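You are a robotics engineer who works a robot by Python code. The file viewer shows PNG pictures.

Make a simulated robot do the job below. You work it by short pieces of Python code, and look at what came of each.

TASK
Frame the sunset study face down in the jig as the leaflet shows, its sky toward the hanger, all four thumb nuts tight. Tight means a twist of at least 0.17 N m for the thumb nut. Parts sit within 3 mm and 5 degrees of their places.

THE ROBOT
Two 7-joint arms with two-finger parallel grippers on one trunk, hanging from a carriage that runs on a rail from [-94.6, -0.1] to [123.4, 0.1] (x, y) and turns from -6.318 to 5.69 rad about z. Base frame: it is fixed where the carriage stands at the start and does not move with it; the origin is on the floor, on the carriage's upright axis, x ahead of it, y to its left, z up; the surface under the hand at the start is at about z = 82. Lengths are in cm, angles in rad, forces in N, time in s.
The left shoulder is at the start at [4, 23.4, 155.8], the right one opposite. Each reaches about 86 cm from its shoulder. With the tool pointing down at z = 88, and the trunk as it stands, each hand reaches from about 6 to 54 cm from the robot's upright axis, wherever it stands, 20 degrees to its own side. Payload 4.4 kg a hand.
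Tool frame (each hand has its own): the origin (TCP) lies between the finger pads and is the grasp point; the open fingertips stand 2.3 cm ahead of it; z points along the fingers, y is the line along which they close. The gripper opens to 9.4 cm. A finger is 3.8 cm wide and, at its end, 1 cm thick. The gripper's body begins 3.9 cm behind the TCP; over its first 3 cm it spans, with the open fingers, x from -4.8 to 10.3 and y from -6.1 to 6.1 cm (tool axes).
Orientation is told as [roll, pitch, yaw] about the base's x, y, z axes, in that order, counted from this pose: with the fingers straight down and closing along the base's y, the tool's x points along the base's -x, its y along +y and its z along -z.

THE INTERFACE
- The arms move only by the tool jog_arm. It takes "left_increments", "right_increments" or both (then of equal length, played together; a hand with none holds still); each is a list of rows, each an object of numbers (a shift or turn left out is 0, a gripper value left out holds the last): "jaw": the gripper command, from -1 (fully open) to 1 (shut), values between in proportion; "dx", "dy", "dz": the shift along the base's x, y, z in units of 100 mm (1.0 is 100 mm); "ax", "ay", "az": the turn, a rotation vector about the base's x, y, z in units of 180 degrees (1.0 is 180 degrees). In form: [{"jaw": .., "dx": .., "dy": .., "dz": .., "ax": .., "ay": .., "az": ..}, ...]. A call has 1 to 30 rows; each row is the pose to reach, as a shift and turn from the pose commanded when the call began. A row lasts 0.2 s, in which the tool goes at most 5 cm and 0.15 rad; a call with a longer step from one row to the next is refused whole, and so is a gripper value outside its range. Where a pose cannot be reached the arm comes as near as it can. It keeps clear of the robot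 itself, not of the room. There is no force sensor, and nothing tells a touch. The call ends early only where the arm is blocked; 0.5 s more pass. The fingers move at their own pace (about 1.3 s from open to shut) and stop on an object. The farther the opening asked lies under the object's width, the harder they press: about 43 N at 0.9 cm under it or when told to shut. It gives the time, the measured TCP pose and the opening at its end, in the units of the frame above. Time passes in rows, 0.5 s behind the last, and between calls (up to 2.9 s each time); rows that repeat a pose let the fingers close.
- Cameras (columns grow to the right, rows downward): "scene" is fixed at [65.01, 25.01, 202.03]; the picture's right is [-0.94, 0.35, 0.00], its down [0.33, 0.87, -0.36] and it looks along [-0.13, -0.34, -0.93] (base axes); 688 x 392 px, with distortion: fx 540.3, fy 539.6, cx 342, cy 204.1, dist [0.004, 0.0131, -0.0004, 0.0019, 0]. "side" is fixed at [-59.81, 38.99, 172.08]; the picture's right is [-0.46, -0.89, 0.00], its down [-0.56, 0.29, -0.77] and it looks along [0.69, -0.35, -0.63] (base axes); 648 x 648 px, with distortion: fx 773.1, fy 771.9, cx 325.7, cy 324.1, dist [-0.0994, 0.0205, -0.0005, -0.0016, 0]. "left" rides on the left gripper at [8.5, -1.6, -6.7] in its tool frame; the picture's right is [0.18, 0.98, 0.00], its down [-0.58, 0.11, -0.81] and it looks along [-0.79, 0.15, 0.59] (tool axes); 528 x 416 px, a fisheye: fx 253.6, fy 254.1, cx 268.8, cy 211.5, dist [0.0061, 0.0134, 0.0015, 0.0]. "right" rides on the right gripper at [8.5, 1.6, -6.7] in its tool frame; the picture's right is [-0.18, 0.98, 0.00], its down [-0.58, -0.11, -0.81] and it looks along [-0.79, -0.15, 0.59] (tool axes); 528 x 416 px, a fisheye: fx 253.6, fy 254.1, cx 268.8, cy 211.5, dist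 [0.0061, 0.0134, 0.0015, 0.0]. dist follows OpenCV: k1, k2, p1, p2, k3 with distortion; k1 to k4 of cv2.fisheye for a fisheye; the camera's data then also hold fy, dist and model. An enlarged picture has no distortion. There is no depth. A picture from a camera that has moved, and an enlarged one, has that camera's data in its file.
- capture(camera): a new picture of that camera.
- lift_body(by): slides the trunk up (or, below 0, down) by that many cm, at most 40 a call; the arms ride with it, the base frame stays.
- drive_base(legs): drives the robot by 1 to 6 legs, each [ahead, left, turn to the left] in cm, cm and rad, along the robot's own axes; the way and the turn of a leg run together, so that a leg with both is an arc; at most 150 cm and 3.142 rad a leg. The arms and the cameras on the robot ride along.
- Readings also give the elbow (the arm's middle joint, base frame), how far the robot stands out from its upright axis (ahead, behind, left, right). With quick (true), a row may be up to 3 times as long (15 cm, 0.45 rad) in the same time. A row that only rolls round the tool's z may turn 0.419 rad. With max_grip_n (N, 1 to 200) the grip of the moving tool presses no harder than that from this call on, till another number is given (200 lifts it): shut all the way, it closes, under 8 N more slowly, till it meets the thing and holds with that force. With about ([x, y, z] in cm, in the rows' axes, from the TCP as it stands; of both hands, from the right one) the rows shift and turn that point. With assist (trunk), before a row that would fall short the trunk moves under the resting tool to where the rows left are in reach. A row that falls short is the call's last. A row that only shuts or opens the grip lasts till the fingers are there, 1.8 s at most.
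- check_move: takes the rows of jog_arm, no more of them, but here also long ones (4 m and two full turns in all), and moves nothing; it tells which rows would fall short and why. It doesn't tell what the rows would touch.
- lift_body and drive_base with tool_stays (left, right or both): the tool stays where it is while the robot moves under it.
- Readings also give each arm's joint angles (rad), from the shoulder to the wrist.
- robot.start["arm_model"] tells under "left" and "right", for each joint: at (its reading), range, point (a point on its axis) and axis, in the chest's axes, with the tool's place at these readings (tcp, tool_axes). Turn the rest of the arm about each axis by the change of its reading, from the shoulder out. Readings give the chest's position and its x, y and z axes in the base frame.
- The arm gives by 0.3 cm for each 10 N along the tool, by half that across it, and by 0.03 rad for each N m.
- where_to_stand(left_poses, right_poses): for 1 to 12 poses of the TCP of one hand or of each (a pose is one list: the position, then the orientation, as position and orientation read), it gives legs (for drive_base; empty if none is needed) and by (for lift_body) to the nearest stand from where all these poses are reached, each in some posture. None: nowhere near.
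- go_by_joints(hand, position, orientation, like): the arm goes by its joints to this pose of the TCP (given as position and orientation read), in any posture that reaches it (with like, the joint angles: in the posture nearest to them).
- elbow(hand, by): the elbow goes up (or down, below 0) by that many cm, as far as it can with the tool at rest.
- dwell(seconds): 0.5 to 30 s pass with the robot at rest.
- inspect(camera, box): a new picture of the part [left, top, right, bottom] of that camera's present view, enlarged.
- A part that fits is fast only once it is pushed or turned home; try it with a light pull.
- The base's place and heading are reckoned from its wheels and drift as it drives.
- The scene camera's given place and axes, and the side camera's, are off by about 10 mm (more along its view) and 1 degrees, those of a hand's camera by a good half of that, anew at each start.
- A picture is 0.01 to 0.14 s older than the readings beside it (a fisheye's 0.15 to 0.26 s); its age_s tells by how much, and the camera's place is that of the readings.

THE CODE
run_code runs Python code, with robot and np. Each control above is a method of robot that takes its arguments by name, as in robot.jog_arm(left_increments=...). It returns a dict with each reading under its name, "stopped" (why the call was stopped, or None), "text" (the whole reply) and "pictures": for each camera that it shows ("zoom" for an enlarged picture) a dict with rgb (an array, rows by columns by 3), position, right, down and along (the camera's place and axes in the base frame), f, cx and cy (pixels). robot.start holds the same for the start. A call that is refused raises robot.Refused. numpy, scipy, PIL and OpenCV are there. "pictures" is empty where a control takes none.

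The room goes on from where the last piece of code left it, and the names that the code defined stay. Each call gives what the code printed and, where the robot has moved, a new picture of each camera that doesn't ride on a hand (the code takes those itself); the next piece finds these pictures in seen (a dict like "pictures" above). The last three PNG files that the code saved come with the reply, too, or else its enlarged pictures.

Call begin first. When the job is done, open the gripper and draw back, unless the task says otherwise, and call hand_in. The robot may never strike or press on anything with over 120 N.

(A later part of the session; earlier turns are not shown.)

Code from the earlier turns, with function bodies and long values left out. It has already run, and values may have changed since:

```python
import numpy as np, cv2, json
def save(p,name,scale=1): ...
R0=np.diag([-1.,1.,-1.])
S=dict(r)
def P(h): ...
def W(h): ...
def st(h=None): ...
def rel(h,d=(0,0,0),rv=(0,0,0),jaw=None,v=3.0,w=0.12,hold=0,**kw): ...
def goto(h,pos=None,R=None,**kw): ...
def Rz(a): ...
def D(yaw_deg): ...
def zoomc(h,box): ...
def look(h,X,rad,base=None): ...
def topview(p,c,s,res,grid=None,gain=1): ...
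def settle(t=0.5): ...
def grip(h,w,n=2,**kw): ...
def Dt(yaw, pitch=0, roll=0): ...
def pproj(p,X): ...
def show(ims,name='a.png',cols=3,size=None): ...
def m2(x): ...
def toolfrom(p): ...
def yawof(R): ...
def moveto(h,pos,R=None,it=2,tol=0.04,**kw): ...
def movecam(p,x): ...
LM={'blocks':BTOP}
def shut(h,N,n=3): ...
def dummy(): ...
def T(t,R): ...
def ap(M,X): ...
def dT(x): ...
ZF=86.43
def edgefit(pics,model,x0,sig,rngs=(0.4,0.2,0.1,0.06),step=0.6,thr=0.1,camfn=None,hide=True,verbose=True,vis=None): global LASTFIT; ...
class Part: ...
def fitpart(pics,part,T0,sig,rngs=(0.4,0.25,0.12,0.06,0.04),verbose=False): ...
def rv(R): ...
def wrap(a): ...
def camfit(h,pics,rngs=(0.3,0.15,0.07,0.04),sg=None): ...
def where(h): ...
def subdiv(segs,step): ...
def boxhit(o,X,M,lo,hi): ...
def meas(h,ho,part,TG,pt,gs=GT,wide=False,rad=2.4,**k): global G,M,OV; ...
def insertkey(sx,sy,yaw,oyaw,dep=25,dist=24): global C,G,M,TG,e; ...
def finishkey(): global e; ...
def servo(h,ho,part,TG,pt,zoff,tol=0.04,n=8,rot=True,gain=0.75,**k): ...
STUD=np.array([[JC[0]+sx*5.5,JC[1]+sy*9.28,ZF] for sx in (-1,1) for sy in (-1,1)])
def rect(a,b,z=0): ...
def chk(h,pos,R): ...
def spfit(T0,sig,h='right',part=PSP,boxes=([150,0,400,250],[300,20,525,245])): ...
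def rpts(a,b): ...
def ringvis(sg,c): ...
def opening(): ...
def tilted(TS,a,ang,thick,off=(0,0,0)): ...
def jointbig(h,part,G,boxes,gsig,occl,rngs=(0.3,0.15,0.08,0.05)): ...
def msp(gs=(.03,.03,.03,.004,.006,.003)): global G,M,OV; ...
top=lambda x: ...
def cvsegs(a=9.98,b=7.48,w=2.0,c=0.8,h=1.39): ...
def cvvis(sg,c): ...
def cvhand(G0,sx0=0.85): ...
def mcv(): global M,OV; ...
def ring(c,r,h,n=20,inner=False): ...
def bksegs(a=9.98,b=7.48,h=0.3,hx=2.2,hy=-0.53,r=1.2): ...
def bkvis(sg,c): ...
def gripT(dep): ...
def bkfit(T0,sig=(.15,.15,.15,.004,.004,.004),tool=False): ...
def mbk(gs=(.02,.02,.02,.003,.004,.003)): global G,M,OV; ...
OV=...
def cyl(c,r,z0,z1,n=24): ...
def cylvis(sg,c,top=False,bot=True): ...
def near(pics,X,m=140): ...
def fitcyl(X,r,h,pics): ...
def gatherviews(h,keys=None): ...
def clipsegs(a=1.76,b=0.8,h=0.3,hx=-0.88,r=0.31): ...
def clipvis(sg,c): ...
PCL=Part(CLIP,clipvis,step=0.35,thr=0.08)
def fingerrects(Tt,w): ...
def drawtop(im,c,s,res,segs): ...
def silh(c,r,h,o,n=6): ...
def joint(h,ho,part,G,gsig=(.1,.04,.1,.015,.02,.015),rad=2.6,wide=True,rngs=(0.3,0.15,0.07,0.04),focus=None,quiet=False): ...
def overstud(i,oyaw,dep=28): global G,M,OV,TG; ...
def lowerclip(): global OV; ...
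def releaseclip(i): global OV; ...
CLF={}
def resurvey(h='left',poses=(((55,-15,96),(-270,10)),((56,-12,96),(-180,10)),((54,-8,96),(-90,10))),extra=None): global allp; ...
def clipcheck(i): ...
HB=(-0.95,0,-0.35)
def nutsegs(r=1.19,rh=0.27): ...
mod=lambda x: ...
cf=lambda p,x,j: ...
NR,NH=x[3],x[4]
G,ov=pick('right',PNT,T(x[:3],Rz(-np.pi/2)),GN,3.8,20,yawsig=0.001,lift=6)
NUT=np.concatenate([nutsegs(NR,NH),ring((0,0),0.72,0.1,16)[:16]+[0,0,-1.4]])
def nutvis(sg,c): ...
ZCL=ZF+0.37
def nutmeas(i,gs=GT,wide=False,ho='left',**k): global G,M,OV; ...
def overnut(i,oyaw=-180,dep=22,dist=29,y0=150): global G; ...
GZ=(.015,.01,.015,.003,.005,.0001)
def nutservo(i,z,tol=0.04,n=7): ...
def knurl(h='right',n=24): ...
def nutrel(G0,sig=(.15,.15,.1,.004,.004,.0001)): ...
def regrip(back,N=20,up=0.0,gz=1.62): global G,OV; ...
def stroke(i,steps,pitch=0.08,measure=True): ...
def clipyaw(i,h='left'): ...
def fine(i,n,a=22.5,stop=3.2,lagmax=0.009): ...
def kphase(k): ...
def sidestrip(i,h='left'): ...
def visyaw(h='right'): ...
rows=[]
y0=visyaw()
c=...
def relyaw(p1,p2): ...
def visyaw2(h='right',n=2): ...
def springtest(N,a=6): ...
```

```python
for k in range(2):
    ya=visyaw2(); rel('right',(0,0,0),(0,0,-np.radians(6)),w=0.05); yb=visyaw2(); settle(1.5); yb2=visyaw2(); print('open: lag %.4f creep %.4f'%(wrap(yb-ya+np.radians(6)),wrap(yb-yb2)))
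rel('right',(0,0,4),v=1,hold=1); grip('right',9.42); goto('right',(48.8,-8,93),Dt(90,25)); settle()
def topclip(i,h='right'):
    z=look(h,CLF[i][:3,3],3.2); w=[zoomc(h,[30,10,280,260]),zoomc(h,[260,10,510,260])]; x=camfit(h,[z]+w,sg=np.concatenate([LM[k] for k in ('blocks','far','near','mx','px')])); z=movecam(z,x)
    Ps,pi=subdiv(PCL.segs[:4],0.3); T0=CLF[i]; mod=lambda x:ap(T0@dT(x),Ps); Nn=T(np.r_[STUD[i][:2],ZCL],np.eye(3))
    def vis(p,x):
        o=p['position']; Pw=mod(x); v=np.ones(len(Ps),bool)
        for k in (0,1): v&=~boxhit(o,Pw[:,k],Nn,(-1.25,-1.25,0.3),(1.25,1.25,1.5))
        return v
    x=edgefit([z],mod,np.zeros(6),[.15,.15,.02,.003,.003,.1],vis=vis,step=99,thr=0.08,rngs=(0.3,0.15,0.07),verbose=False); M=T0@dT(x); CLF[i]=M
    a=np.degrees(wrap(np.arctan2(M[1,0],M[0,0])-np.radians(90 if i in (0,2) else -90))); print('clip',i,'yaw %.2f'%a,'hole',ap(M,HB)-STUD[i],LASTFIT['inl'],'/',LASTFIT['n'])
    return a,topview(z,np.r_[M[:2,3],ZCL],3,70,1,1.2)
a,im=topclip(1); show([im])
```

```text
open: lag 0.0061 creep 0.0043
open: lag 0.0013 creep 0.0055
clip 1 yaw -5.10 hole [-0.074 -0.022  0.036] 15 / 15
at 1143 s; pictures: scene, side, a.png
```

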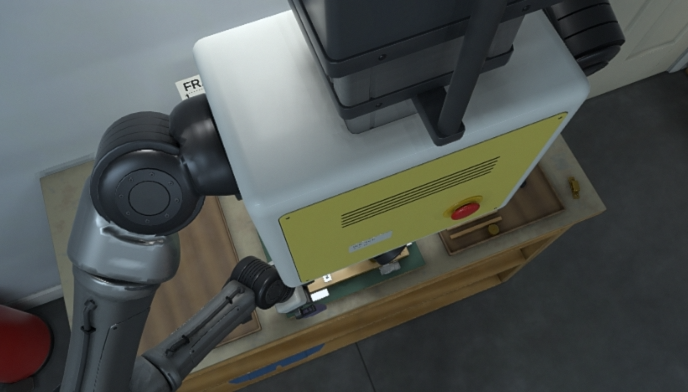

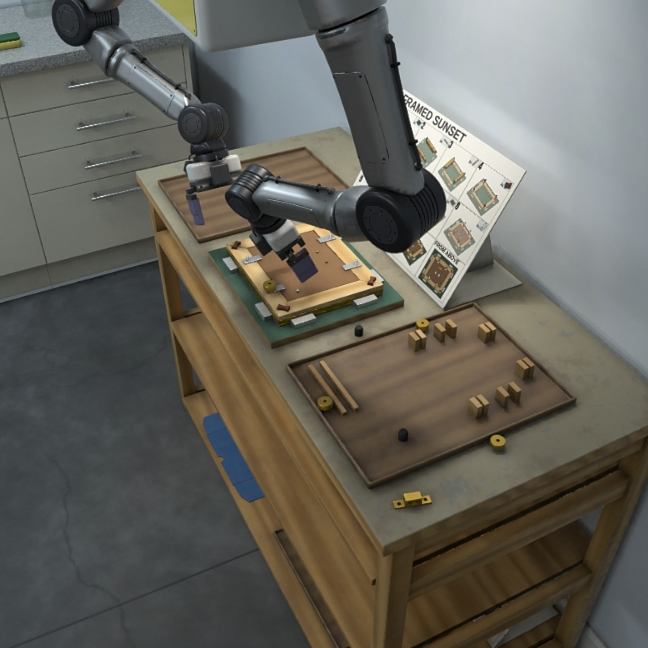

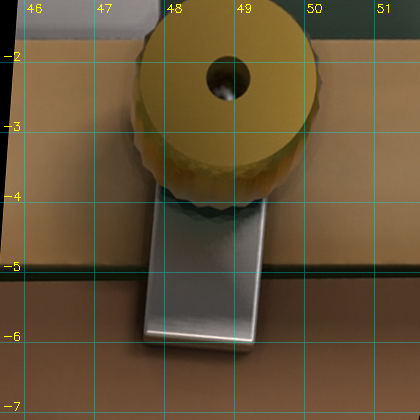

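```python
def nutphase(i,h='right'):
    c=np.r_[STUD[i][:2],ZCL+1.4]; z=look(h,c-[0,0,0.4],1.9)
    Mn,ov=fitpart([z],Part(NUT[:36],step=0.35,thr=0.05),T(c,np.eye(3)),[.2,.2,.03,.003,.003,.0001],rngs=(0.3,0.15,0.07)); c=Mn[:3,3]
    v=z['position']-c; a0=np.round(np.arctan2(v[1],v[0])/np.radians(15))*np.radians(15); a=a0+np.radians(np.linspace(-50,50,400)); zz=np.linspace(0.3,1.25,60)
    X=np.stack([c[0]+1.23*np.cos(a)[None]+0*zz[:,None],c[1]+1.23*np.sin(a)[None]+0*zz[:,None],c[2]-zz[:,None]+0*a[None]],-1)
    uv=pproj(z,X.reshape(-1,3)).reshape(60,400,2).astype(np.float32); k=cv2.remap(z['rgb'],uv[...,0],uv[...,1],cv2.INTER_CUBIC)
    print('  nut',i,'phase %.1f amp %.1f'%kphase(k)); return k
def viewclip(i):
    s=1 if i in(1,3) else -1
    goto('right',(STUD[i][0],STUD[i][1]-s*4.9,93),Dt(90*s,25)); settle(); a,im=topclip(i); k=nutphase(i); return a,im,k
k0=nutphase(1); settle(10); a,_=topclip(1); k1=nutphase(1)
def squareclip(i,ang,N=12):
    s=1 if i in(1,3) else -1; dirc=np.radians(-90*s+ang); u=np.array([np.cos(dirc),np.sin(dirc),0])
    R=Rz(dirc+np.pi)@R0; hole=ap(CLF[i],HB); t=np.r_[hole[:2],ZF+2.3+0.08]+u*(1.42+1.9)
    grip('right',2.9,max_grip_n=N); goto('right',t+[0,0,3.2],R); moveto('right',t+[0,0,2.2],R,it=1,v=1)
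    for zo in (0.7,0.0,0.0):
        tt,Rr,_=where('right'); d=t+[0,0,zo]-tt
        if zo==0 and np.abs(d).max()<0.06: break
        rel('right',d,rv(R@Rr.T) if zo else (0,0,0),v=0.4,hold=2)
    tt,Rr,_=where('right'); print(' at',tt-t,rv(Rr@R.T))
    print(' w',shut('right',N)); z=look('right',CLF[i][:3,3],2.6)
    grip('right',2.9,n=3); settle(); rel('right',(0,0,4),v=1,hold=1); grip('right',9.42); return z
z=squareclip(1,1.5)
a,im,k2=viewclip(1)
show([z,im],size=400); save(np.clip(np.vstack([k0,k1,k2])*1.6,0,255).astype(np.uint8),'b.png',1.2)
```

```text
nut 1 phase 6.9 amp 1.0
clip 1 yaw -5.10 hole [-0.068 -0.024  0.034] 15 / 15
  nut 1 phase -7.4 amp 1.4
 at [-0.02   0.118  0.162] [-0.004  0.009  0.003]
 w 1.63
clip 1 yaw -4.74 hole [ 0.117 -0.017  0.037] 15 / 15
  nut 1 phase 0.5 amp 0.7
at 1174 s; pictures: scene, side, a.png, b.png
```

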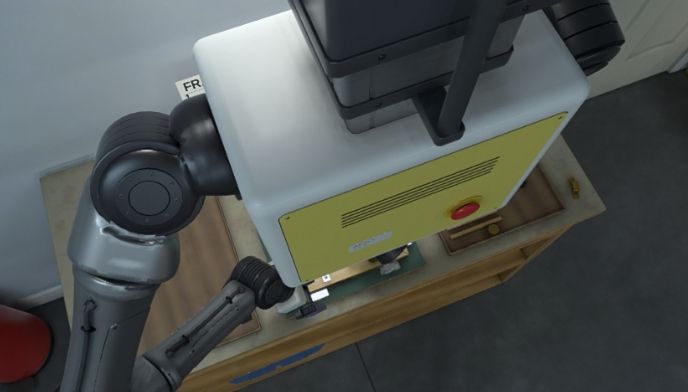

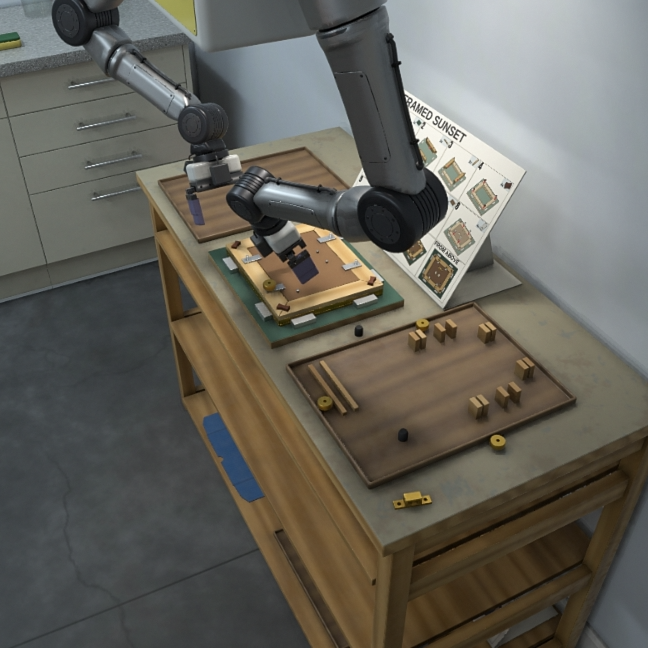

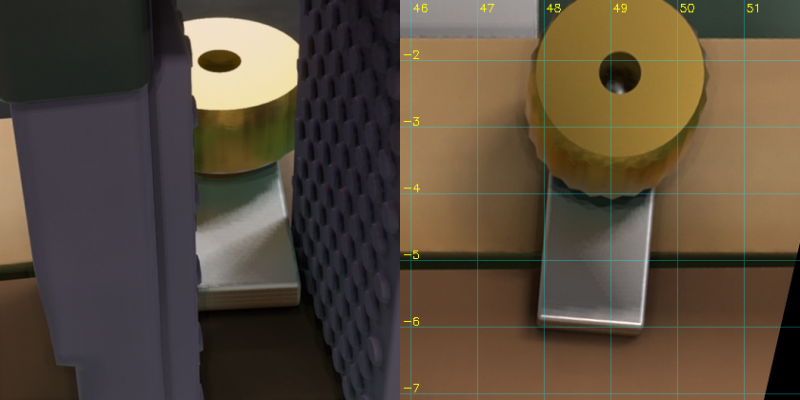

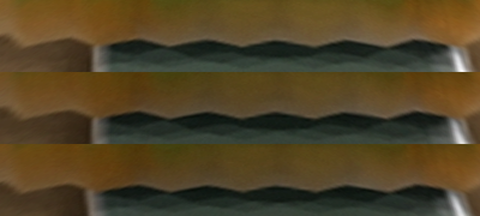

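```python
def onnut(i,yaw,N,gz=1.62,zn=None):
    global G,OV
    zn=ZCL+1.42 if zn is None else zn; c=np.r_[STUD[i][:2],zn+gz]
    grip('right',3.8,max_grip_n=N); goto('right',c+[0,0,3],D(yaw)); moveto('right',c+[0,0,1.2],D(yaw),it=1,v=1)
    G0=T((0,0,gz+1.2),R0)
    for k in range(5):
        Gn,Rc,OV=nutrel(G0); d=Gn[:3,3]-[0,0,gz]
        if LASTFIT['inl']<0.7*LASTFIT['n']: show(OV); raise RuntimeError('nut fit')
        if np.abs(d[:2]).max()<0.06 and abs(d[2])<0.12: break
        if k<4: rel('right',Rc@d*(1 if k==0 else 0.85),v=0.5,hold=2); G0=T((0,0,gz),R0)
    shut('right',N); G,_,OV=nutrel(T(Gn[:3,3]*[1,0,1],R0),(.05,.03,.05,.004,.004,.0001)); print(' on nut',d,'G',G[:3,3],'w',W('right'))
def offnut(): grip('right',3.8,n=3); settle(); rel('right',(0,0,3.5),v=1,hold=1); grip('right',9.42)
onnut(1,-15,40); ks=[knurl()]; print(clipyaw(1)[:2])
for a in (7.5,15,22.5):
    rel('right',(0,0,0),(0,0,np.radians(a)),w=0.06,hold=2); ks.append(knurl()); print(a,clipyaw(1)[:2],W('right'),kphase(ks[-1]))
offnut(); a,im,k3=viewclip(1)
show([im],size=300); save(np.clip(np.vstack(ks+[k3])*1.6,0,255).astype(np.uint8),'b.png',1.2)
```

```text
on nut [-0.003  0.015  0.082] G [-0.002  0.018  1.717] w 2.33
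(np.float64(-3.8268944345998963), 27)
7.5 (np.float64(-2.5485572699316537), 26) 2.28 (np.float64(1.5352241958729929), np.float64(1.5301595291498173))
15 (np.float64(-2.181804542842341), 29) 2.28 (np.float64(1.4445769270404738), np.float64(1.3761220487257828))
22.5 (np.float64(-1.9325172909671526), 23) 2.28 (np.float64(1.801555522011273), np.float64(1.710235574862786))
clip 1 yaw -3.46 hole [ 0.111 -0.026  0.037] 15 / 15
  nut 1 phase 1.5 amp 0.4
at 1194 s; pictures: scene, side, a.png, b.png
```

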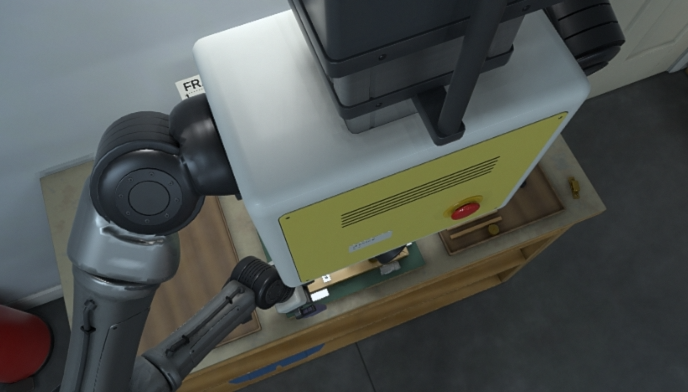

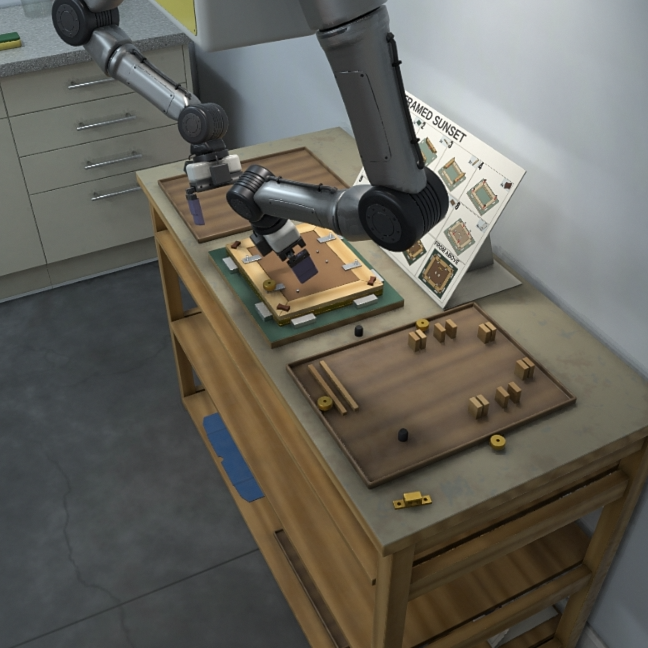

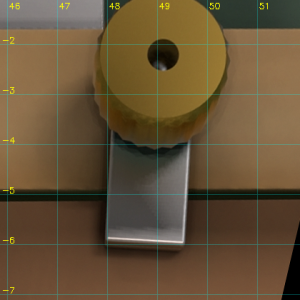

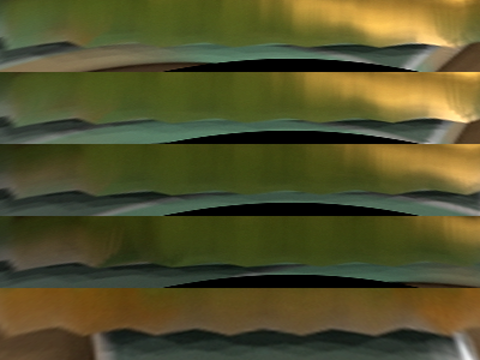

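```python
CLF[1][0,3]-=0.08
z=squareclip(1,2.5,15)
a,im,k2=viewclip(1); show([z,im],size=300)
```

```text
at [ 0.024 -0.04   0.029] [ 0.004 -0.     0.001]
 w 1.61
clip 1 yaw -2.58 hole [ 0.128 -0.055  0.04 ] 15 / 15
  nut 1 phase -2.3 amp 0.8
at 1213 s; pictures: scene, side, a.png
```

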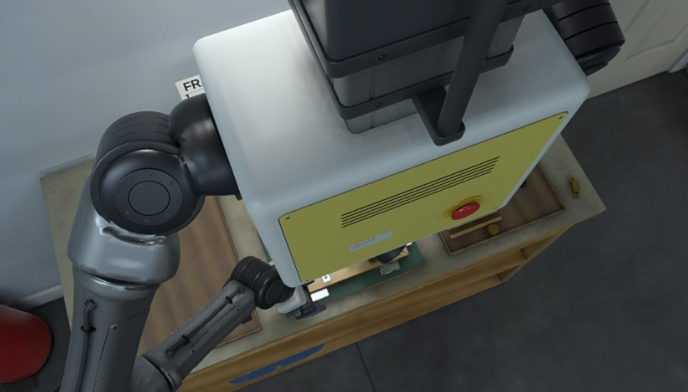

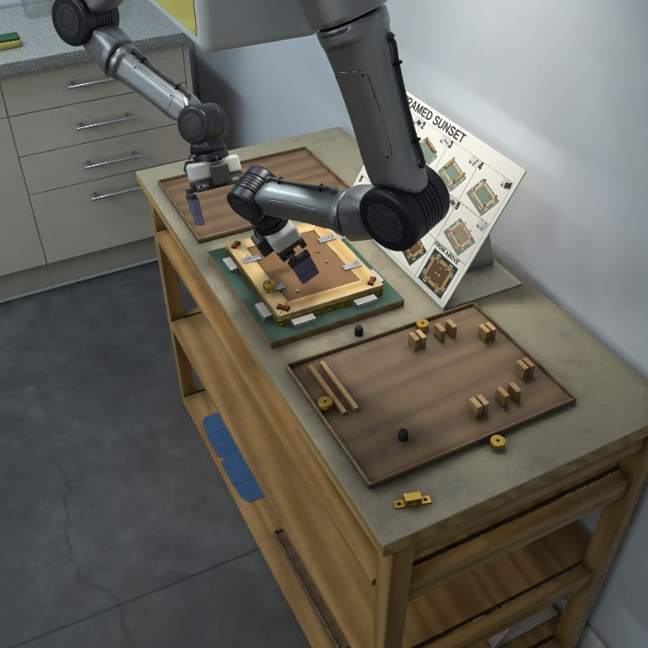

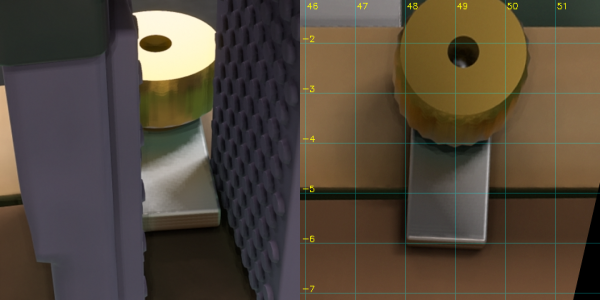

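```python
onnut(1,-60,30); ks=[knurl()]; print(clipyaw(1)[:2])
for a in (52.5,52.5,30):
    rel('right',(0,0,0.01),(0,0,np.radians(a)),w=0.1,hold=2); ks.append(knurl()); print(a,clipyaw(1)[:2],W('right'),kphase(ks[-1]))
offnut(); a,im0,k3=viewclip(1)
CLF[1][0,3]-=0.08
z=squareclip(1,2.5,15)
a,im,k2=viewclip(1); show([im0,z,im],size=300)
```

```text
on nut [-0.028  0.057 -0.082] G [-0.029  0.01   1.538] w 2.34
(np.float64(-2.956316449301955), 24)
52.5 (np.float64(0.40853853721372085), 24) 2.34 (np.float64(2.868110964872716), np.float64(1.3737757230164516))
52.5 (np.float64(-0.724870552679568), 21) 2.34 (np.float64(2.9519072688508103), np.float64(1.5365517699065898))
30 (np.float64(-0.2990805884492888), 16) 2.34 (np.float64(2.9941408846299558), np.float64(1.5968042262039532))
clip 1 yaw -1.71 hole [ 0.148 -0.036  0.042] 15 / 15
  nut 1 phase -3.0 amp 0.3
 at [ 0.117 -0.056 -0.025] [ 0.008  0.003 -0.003]
 w 1.54
clip 1 yaw 0.78 hole [ 0.152 -0.041  0.046] 15 / 15
  nut 1 phase -3.6 amp 0.7
at 1257 s; pictures: scene, side, a.png
```

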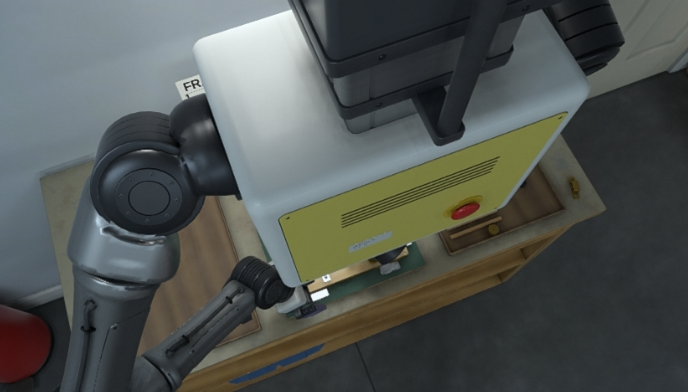

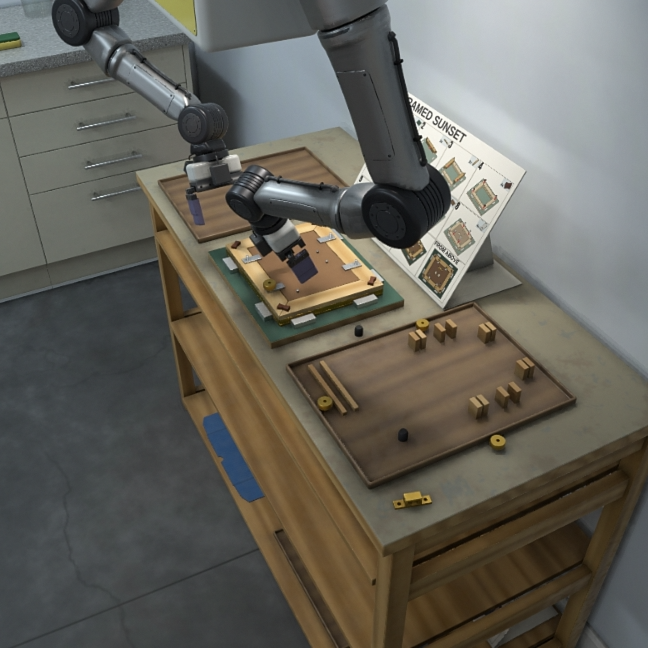

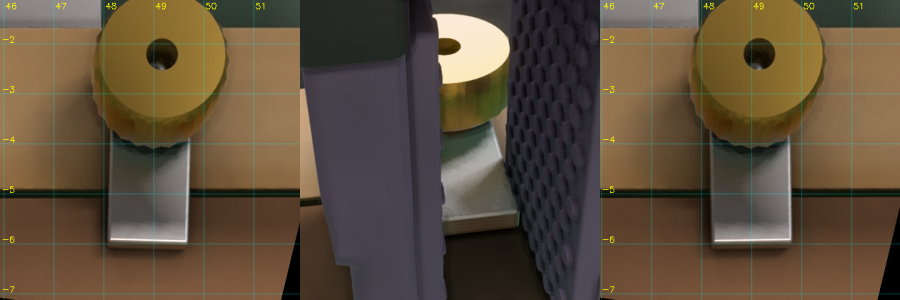

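```python
import inspect as _i
print(st())
dummy()
```

```text
left [65.1  -0.94 96.92] [ 0.003 -0.457  3.142] w 9.37 elb [97.14, 13.05, 127.11] q [-0.66, 0.672, -0.82, 2.063, 0.188, -0.787, -0.696]
right [48.88 -8.04 93.06] [0.001 0.434 1.57 ] w 9.42 elb [20.18, -13.5, 117.35] q [0.298, 0.312, -2.033, 1.775, -0.258, -1.559, -1.11]
 base [52.33, 0.01, -1.572] out [27.1, 20.8, 53.1, 39.4] chest [52.4, -0.02, 152.6] t 1257.2
None
at 1257 s; pictures: z.png
```

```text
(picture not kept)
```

```python
dummy()
```

```text
at 1257 s; pictures: z.png
```

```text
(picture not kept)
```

```python
print(G, NR, NH)
a=look('right',np.r_[STUD[1][:2],ZCL],4); b=look('left',np.r_[STUD[1][:2],ZCL],4)
show([a['rgb'],b['rgb']])
```

```text
[[-1.     0.    -0.    -0.029]
 [-0.     1.     0.     0.01 ]
 [ 0.     0.    -1.     1.538]
 [ 0.     0.     0.     1.   ]] 1.159584270099514 0.2882454338793088
at 1257 s; pictures: a.png
```

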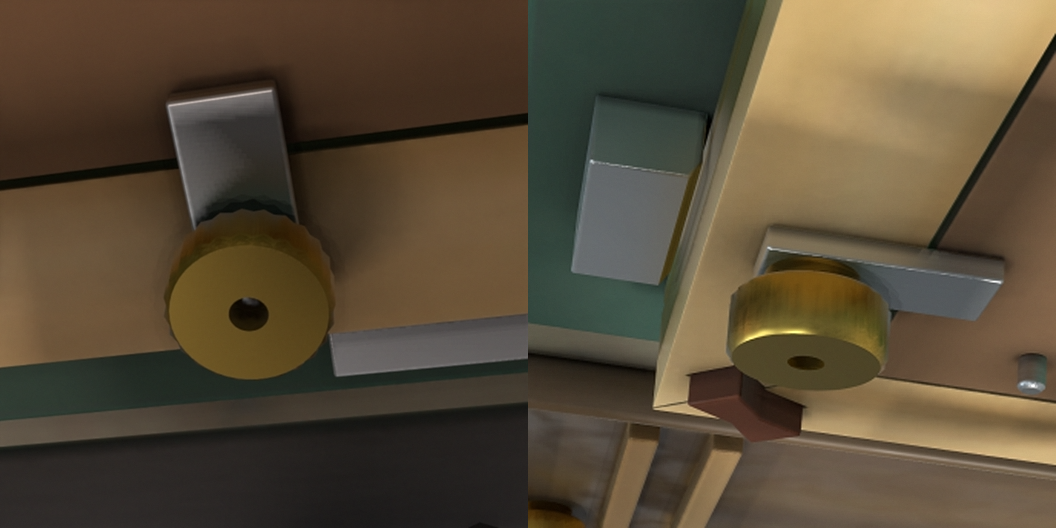

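```python
goto('right',(STUD[1][0],STUD[1][1]-1,94),D(120))
onnut(1,150,25)
print(clipyaw(1)[:2])
s0=sidestrip(1); strips=[s0]
for a in (60,45,30):
    rel('right',(0,0,-0.08*a/360),(0,0,-np.radians(a)),w=0.1,hold=2)
    k=knurl(); c=clipyaw(1); print(a,kphase(k),c[:2],W('right'))
    strips.append(sidestrip(1))
show([c[2]],size=400); save(np.vstack(strips),'b.png',1.2)
```

```text
on nut [-0.011 -0.023 -0.055] G [0.027 0.02  1.635] w 2.4
(np.float64(1.5649376389587892), 29)
60 (np.float64(2.5960749640278236), np.float64(1.4579228724391669)) (np.float64(1.2651922230243553), 29) 2.4
45 (np.float64(4.6457823168967), np.float64(1.4429692266111378)) (np.float64(1.5183161811703891), 23) 2.35
30 (np.float64(-3.610556076567873), np.float64(1.406725109629886)) (np.float64(1.273734893378095), 30) 2.33
at 1274 s; pictures: scene, side, a.png, b.png
```

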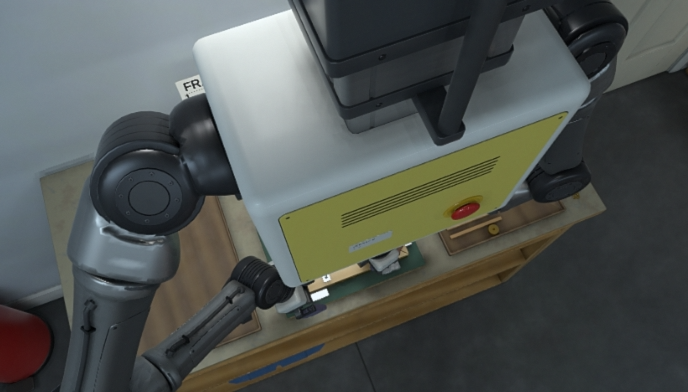

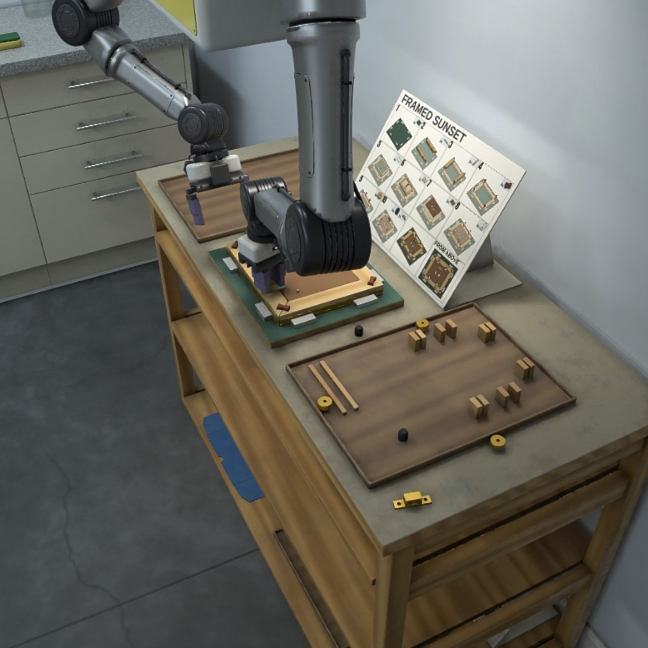

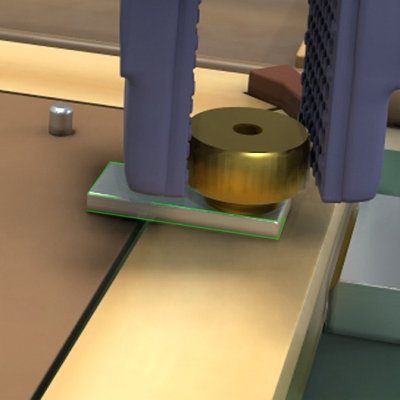

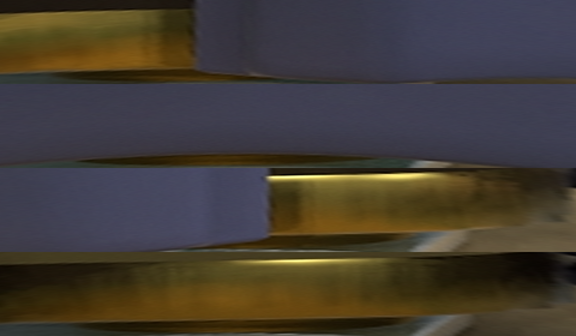

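```python
strips=[sidestrip(1)]
for a in (10,10,10):
    rel('right',(0,0,0),(0,0,-np.radians(a)),w=0.06,hold=2)
    k=knurl(); c=clipyaw(1); print(a,kphase(k),c[:2],W('right'))
    strips.append(sidestrip(1))
springtest(25)
strips.append(sidestrip(1))
springtest(30)
strips.append(sidestrip(1))
show([clipyaw(1)[2]],size=400); save(np.vstack(strips),'b.png',1.2)
```

```text
10 (np.float64(-3.7507170633336138), np.float64(1.3751805949242788)) (np.float64(0.9514362655124714), 29) 2.33
10 (np.float64(-3.843692953115619), np.float64(1.4546064173471853)) (np.float64(0.855371299872175), 26) 2.33
10 (np.float64(-4.432270053362438), np.float64(1.5204451864712805)) (np.float64(-0.2703765661120108), 27) 2.33
N 25 lag in twist 0.0104 creep 0.0109 spring on release 0.0001 q7 -0.014 0.058 0.061 w 2.33 clip (np.float64(-0.5700779946271202), 30)
N 30 lag in twist 0.0023 creep 0.0007 spring on release -0.0002 q7 0.061 0.131 0.133 w 2.34 clip (np.float64(-0.9582730351264093), 25)
at 1290 s; pictures: scene, side, a.png, b.png
```

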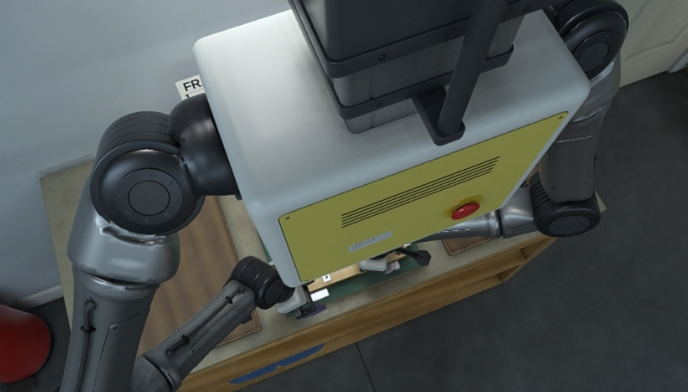

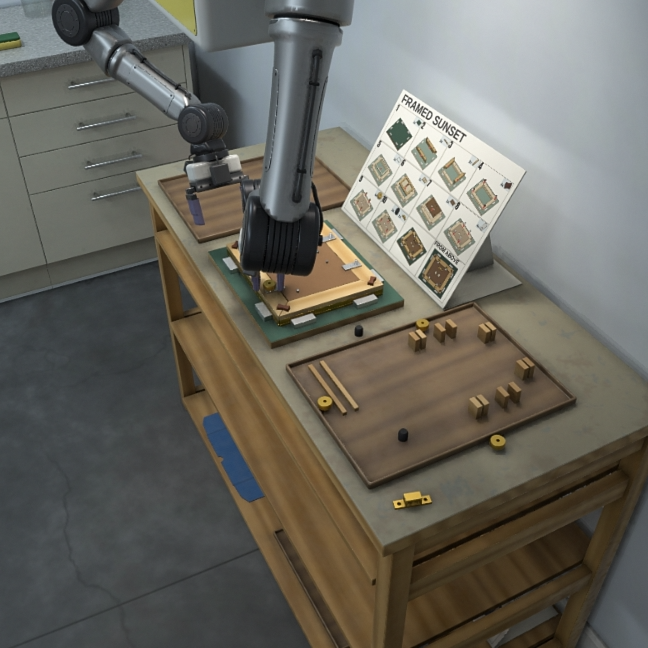

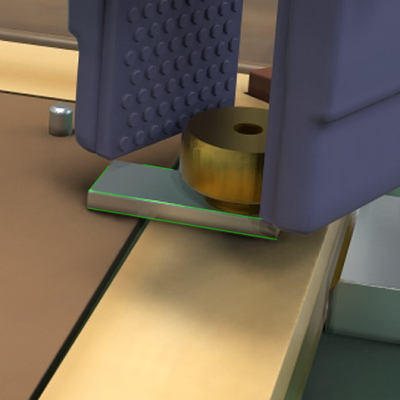

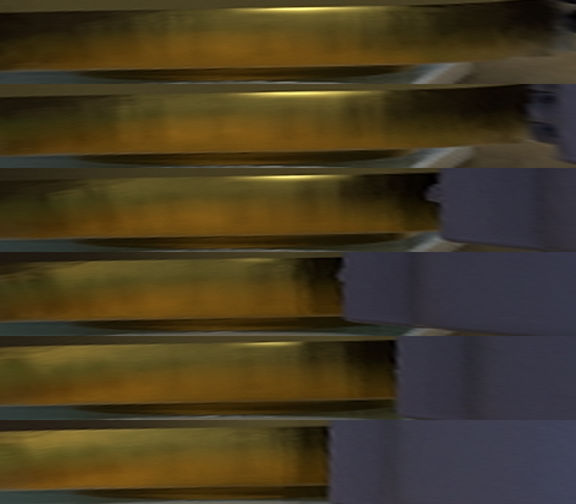

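```python
shut('right',25)
def creepsteps(i,n,a=5,nslip=2):
    k=knurl(); p0,a0=kphase(k); ks=[k]; ss=[sidestrip(i)]; print('start',p0,a0,W('right')); cnt=0
    for j in range(n):
        ya=visyaw('right'); qa=S['right_joint angles'][6]
        rel('right',(0,0,0),(0,0,-np.radians(a)),w=0.05,hold=1)
        yb=visyaw('right'); k=knurl(); p,am=kphase(k); sl=(p-p0+7.5)%15-7.5; p0=p; c=clipyaw(i); ks.append(k); ss.append(sidestrip(i))
        print(' step',j,'slip %.1f amp %.1f turned %.2f clip %.1f (%d) w %.2f'%(sl,am,np.degrees(wrap(ya-yb)),c[0],c[1],W('right')))
        cnt=cnt+1 if abs(sl)>a*0.55 else 0
        if cnt>=nslip or (c[0]<-2.6 and c[1]>12): break
    save(np.clip(np.vstack(ks)*1.6,0,255).astype(np.uint8),'b.png',1.2); save(np.vstack(ss),'c.png',1.2)
creepsteps(1,8)
```

```text
start 1.4373848282817947 1.8781931928891666 2.35
 step 0 slip -2.3 amp 1.9 turned 4.67 clip -1.0 (24) w 2.35
 step 1 slip -6.1 amp 1.9 turned 5.07 clip -1.0 (23) w 2.36
 step 2 slip -5.7 amp 1.8 turned 5.11 clip -1.2 (24) w 2.35
at 1294 s; pictures: scene, side, b.png, c.png
```

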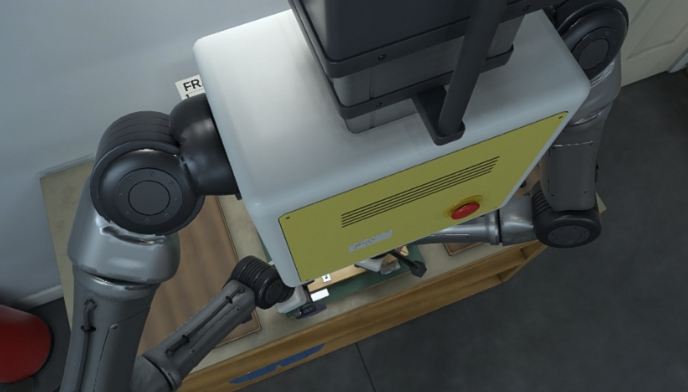

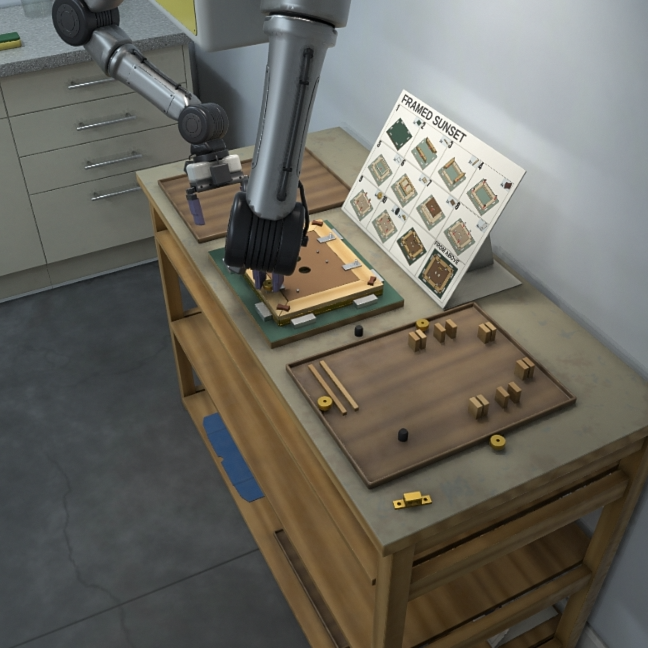

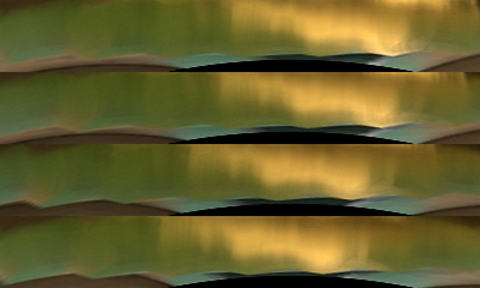

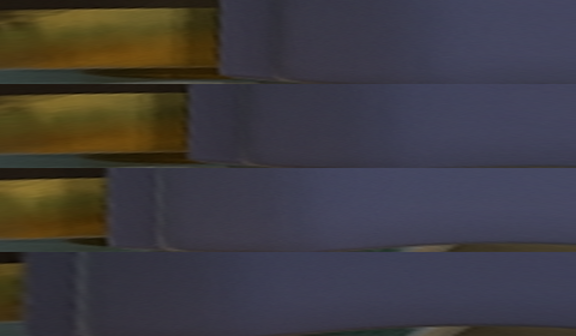

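```python
shut('right',38)
creepsteps(1,8,a=6)
```

```text
start 2.0893782646969297 1.8127046362935888 2.31
 step 0 slip -2.4 amp 1.7 turned 5.35 clip -1.7 (28) w 2.32
 step 1 slip -0.3 amp 1.7 turned 5.64 clip -2.3 (29) w 2.32
 step 2 slip -0.5 amp 1.4 turned 6.18 clip -2.6 (28) w 2.32
 step 3 slip -0.2 amp 1.4 turned 6.46 clip -2.4 (27) w 2.32
 step 4 slip -0.2 amp 1.3 turned 5.98 clip -2.8 (26) w 2.32
at 1300 s; pictures: scene, side, b.png, c.png
```

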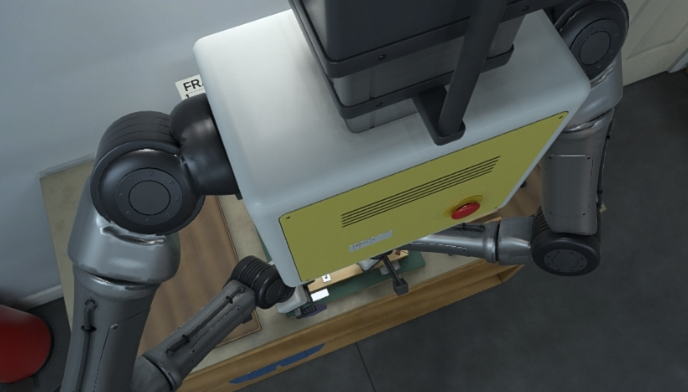

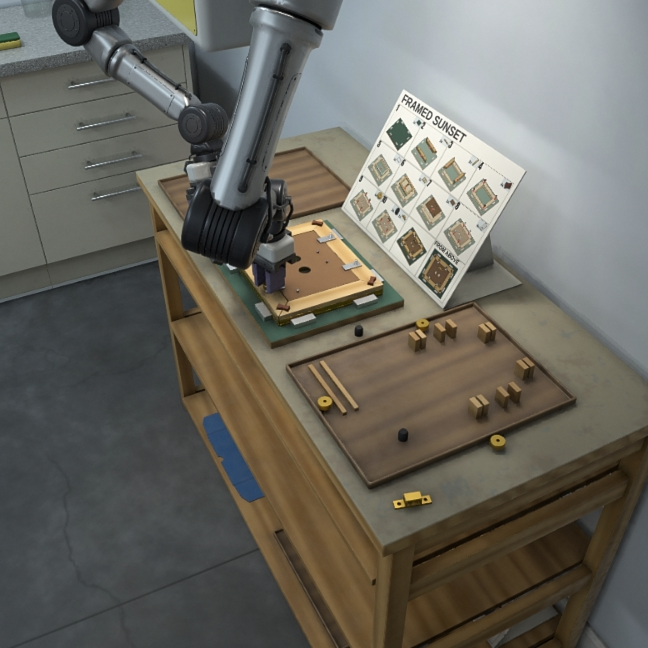

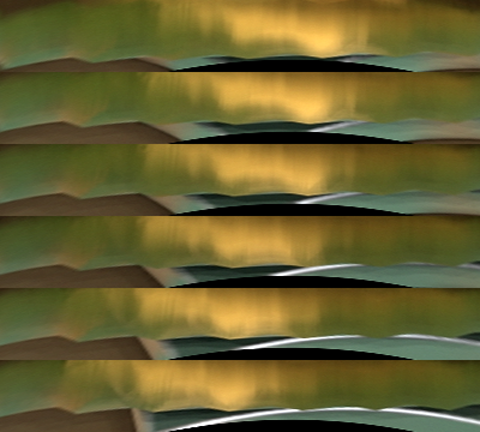

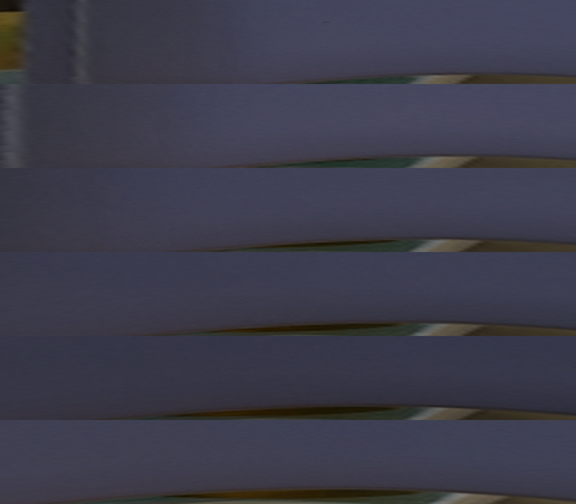

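```python
offnut()
goto('right',(STUD[1][0],STUD[1][1]-3,94),D(20))
a,im,k=viewclip(1)
print(clipyaw(1)[:2])
show([im])
```

```text
clip 1 yaw -3.18 hole [ 0.075 -0.017  0.046] 15 / 15
  nut 1 phase 3.6 amp 1.1
(np.float64(-3.8833973187077464), 23)
at 1312 s; pictures: scene, side, a.png
```

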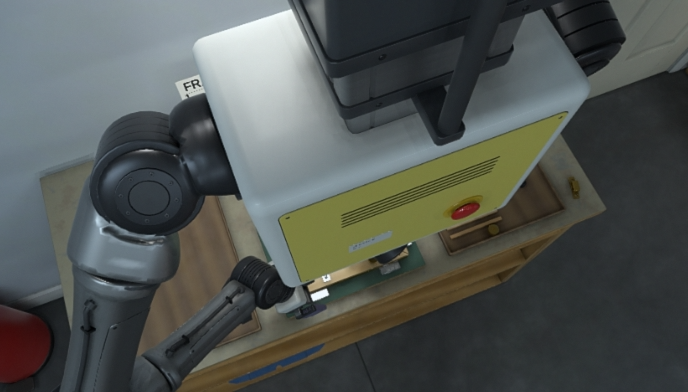

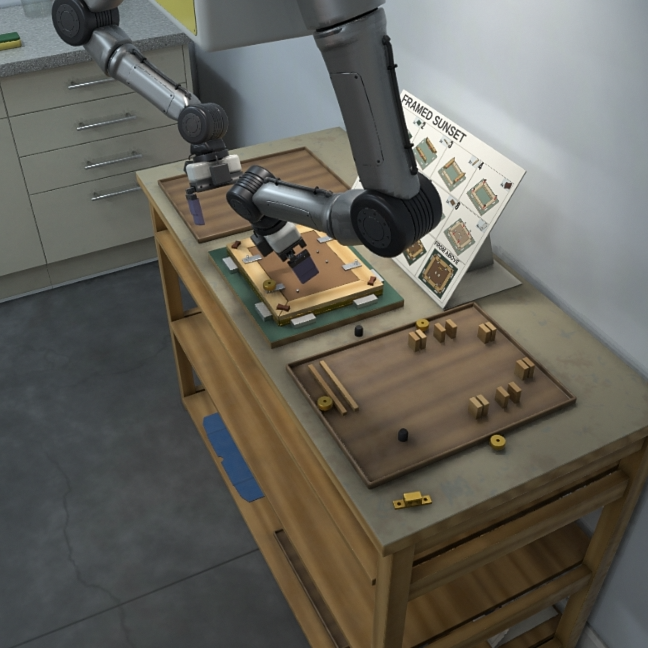

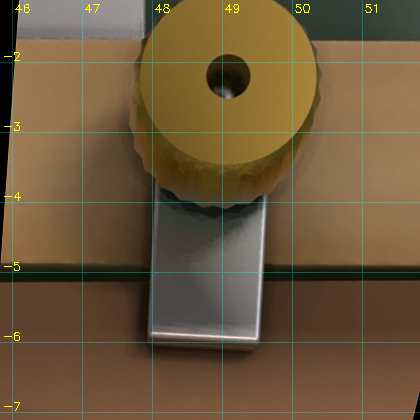

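```python
goto('left',(76,-6,100),D(-180))
def viewclip2(i):
    s=1 if i in(1,3) else -1
    goto('right',(STUD[i][0],STUD[i][1]-s*4.9,93),Dt(90*s,25)); settle(); return topclip(i)
a,im0=viewclip2(3)
z=squareclip(3,3.0,15)
a,im1=viewclip2(3)
show([im0,z['rgb'],im1],size=400); st()
```

```text
clip 3 yaw -0.08 hole [0.007 0.033 0.046] 15 / 15
 at [ 0.012 -0.016  0.202] [-0.004 -0.01   0.003]
 w 1.65
clip 3 yaw 9.34 hole [-0.051  0.025  0.047] 11 / 11
left [ 76.11  -5.76 100.03] [ 0.     0.001 -3.142] w 9.37 elb [100.94, 11.16, 129.16] q [-0.656, 0.787, -0.686, 2.236, 0.045, -1.258, -0.593]
right [59.65 -8.09 92.83] [-0.003  0.434  1.574] w 9.41 elb [28.91, -9.66, 115.67] q [0.178, 0.077, -1.878, 1.546, -0.271, -1.552, -1.25]
 base [52.33, 0.01, -1.572] out [27.1, 18.6, 56.7, 30.3] chest [52.44, 0.03, 152.88] t 1333.8
at 1334 s; pictures: scene, side, a.png
```

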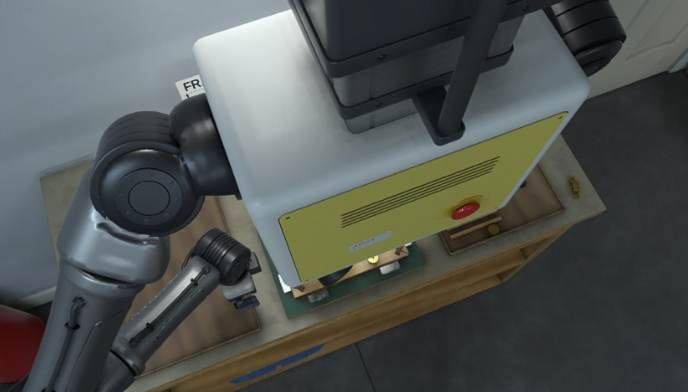

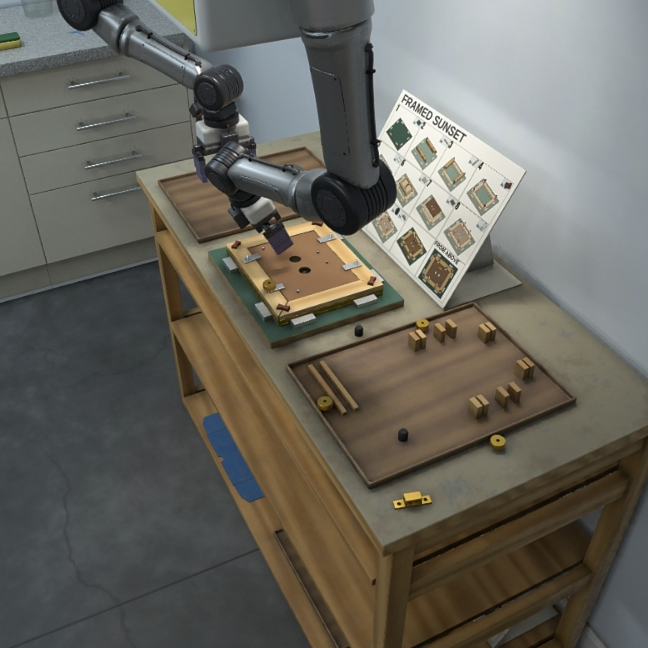

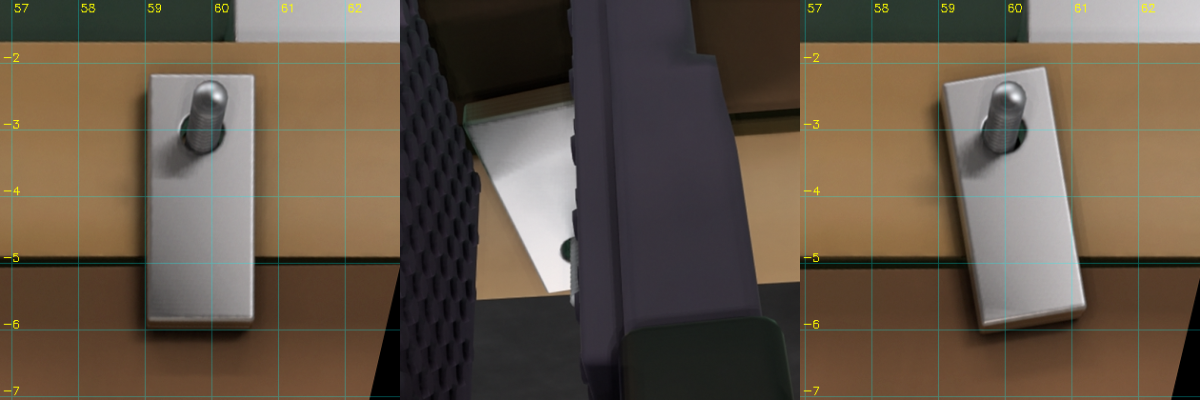

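```python
def squareclip(i,ang,N=12,zc=0.08):
    s=1 if i in(1,3) else -1; dirc=np.radians(-90*s+ang); u=np.array([np.cos(dirc),np.sin(dirc),0])
    R=Rz(dirc+np.pi)@R0; hole=ap(CLF[i],HB); t=np.r_[hole[:2],ZF+2.3+zc]+u*(1.42+1.9)
    grip('right',3.0,max_grip_n=N); goto('right',t+[0,0,3.2],R); moveto('right',t+[0,0,2.2],R,it=1,v=1)
    for k,zo in enumerate((0.7,0.0,0.0,0,0,0)):
        tt,Rr,_=where('right'); d=t+[0,0,zo]-tt; print('   ',d,P('right')[2]-t[2])
        if zo==0 and np.abs(d).max()<0.06 or k==5: break
        rel('right',d*(1 if k<2 else 0.85),rv(R@Rr.T) if zo else (0,0,0),v=0.4,hold=2)
    print(' w',shut('right',N)); tt,Rr,_=where('right'); print(' at',tt-t,rv(Rr@R.T)); z=look('right',CLF[i][:3,3],2.6)
    grip('right',3.0,n=3); settle(); z2=look('right',CLF[i][:3,3],2.6); rel('right',(0,0,4),v=1,hold=1); grip('right',9.42); return [z['rgb'],z2['rgb']]
zz=squareclip(3,2.5,15)
a,im1=viewclip2(3)
show(zz+[im1],size=400)
```

```text
[ 0.005  0.016 -1.438] 2.2099999999999937
    [-0.072 -0.006 -0.693] 0.6599999999999966
    [-0.043 -0.004 -0.249] 0.269999999999996
    [-0.033 -0.005 -0.179] 0.21999999999999886
    [-0.039  0.    -0.155] 0.20999999999999375
    [-0.023 -0.015 -0.137] 0.1799999999999926
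 w 1.68
 at [0.491 0.031 0.151] [-0.007 -0.022  0.003]
clip 3 yaw 9.48 hole [0.108 0.051 0.048] 10 / 14
at 1355 s; pictures: scene, side, a.png
```

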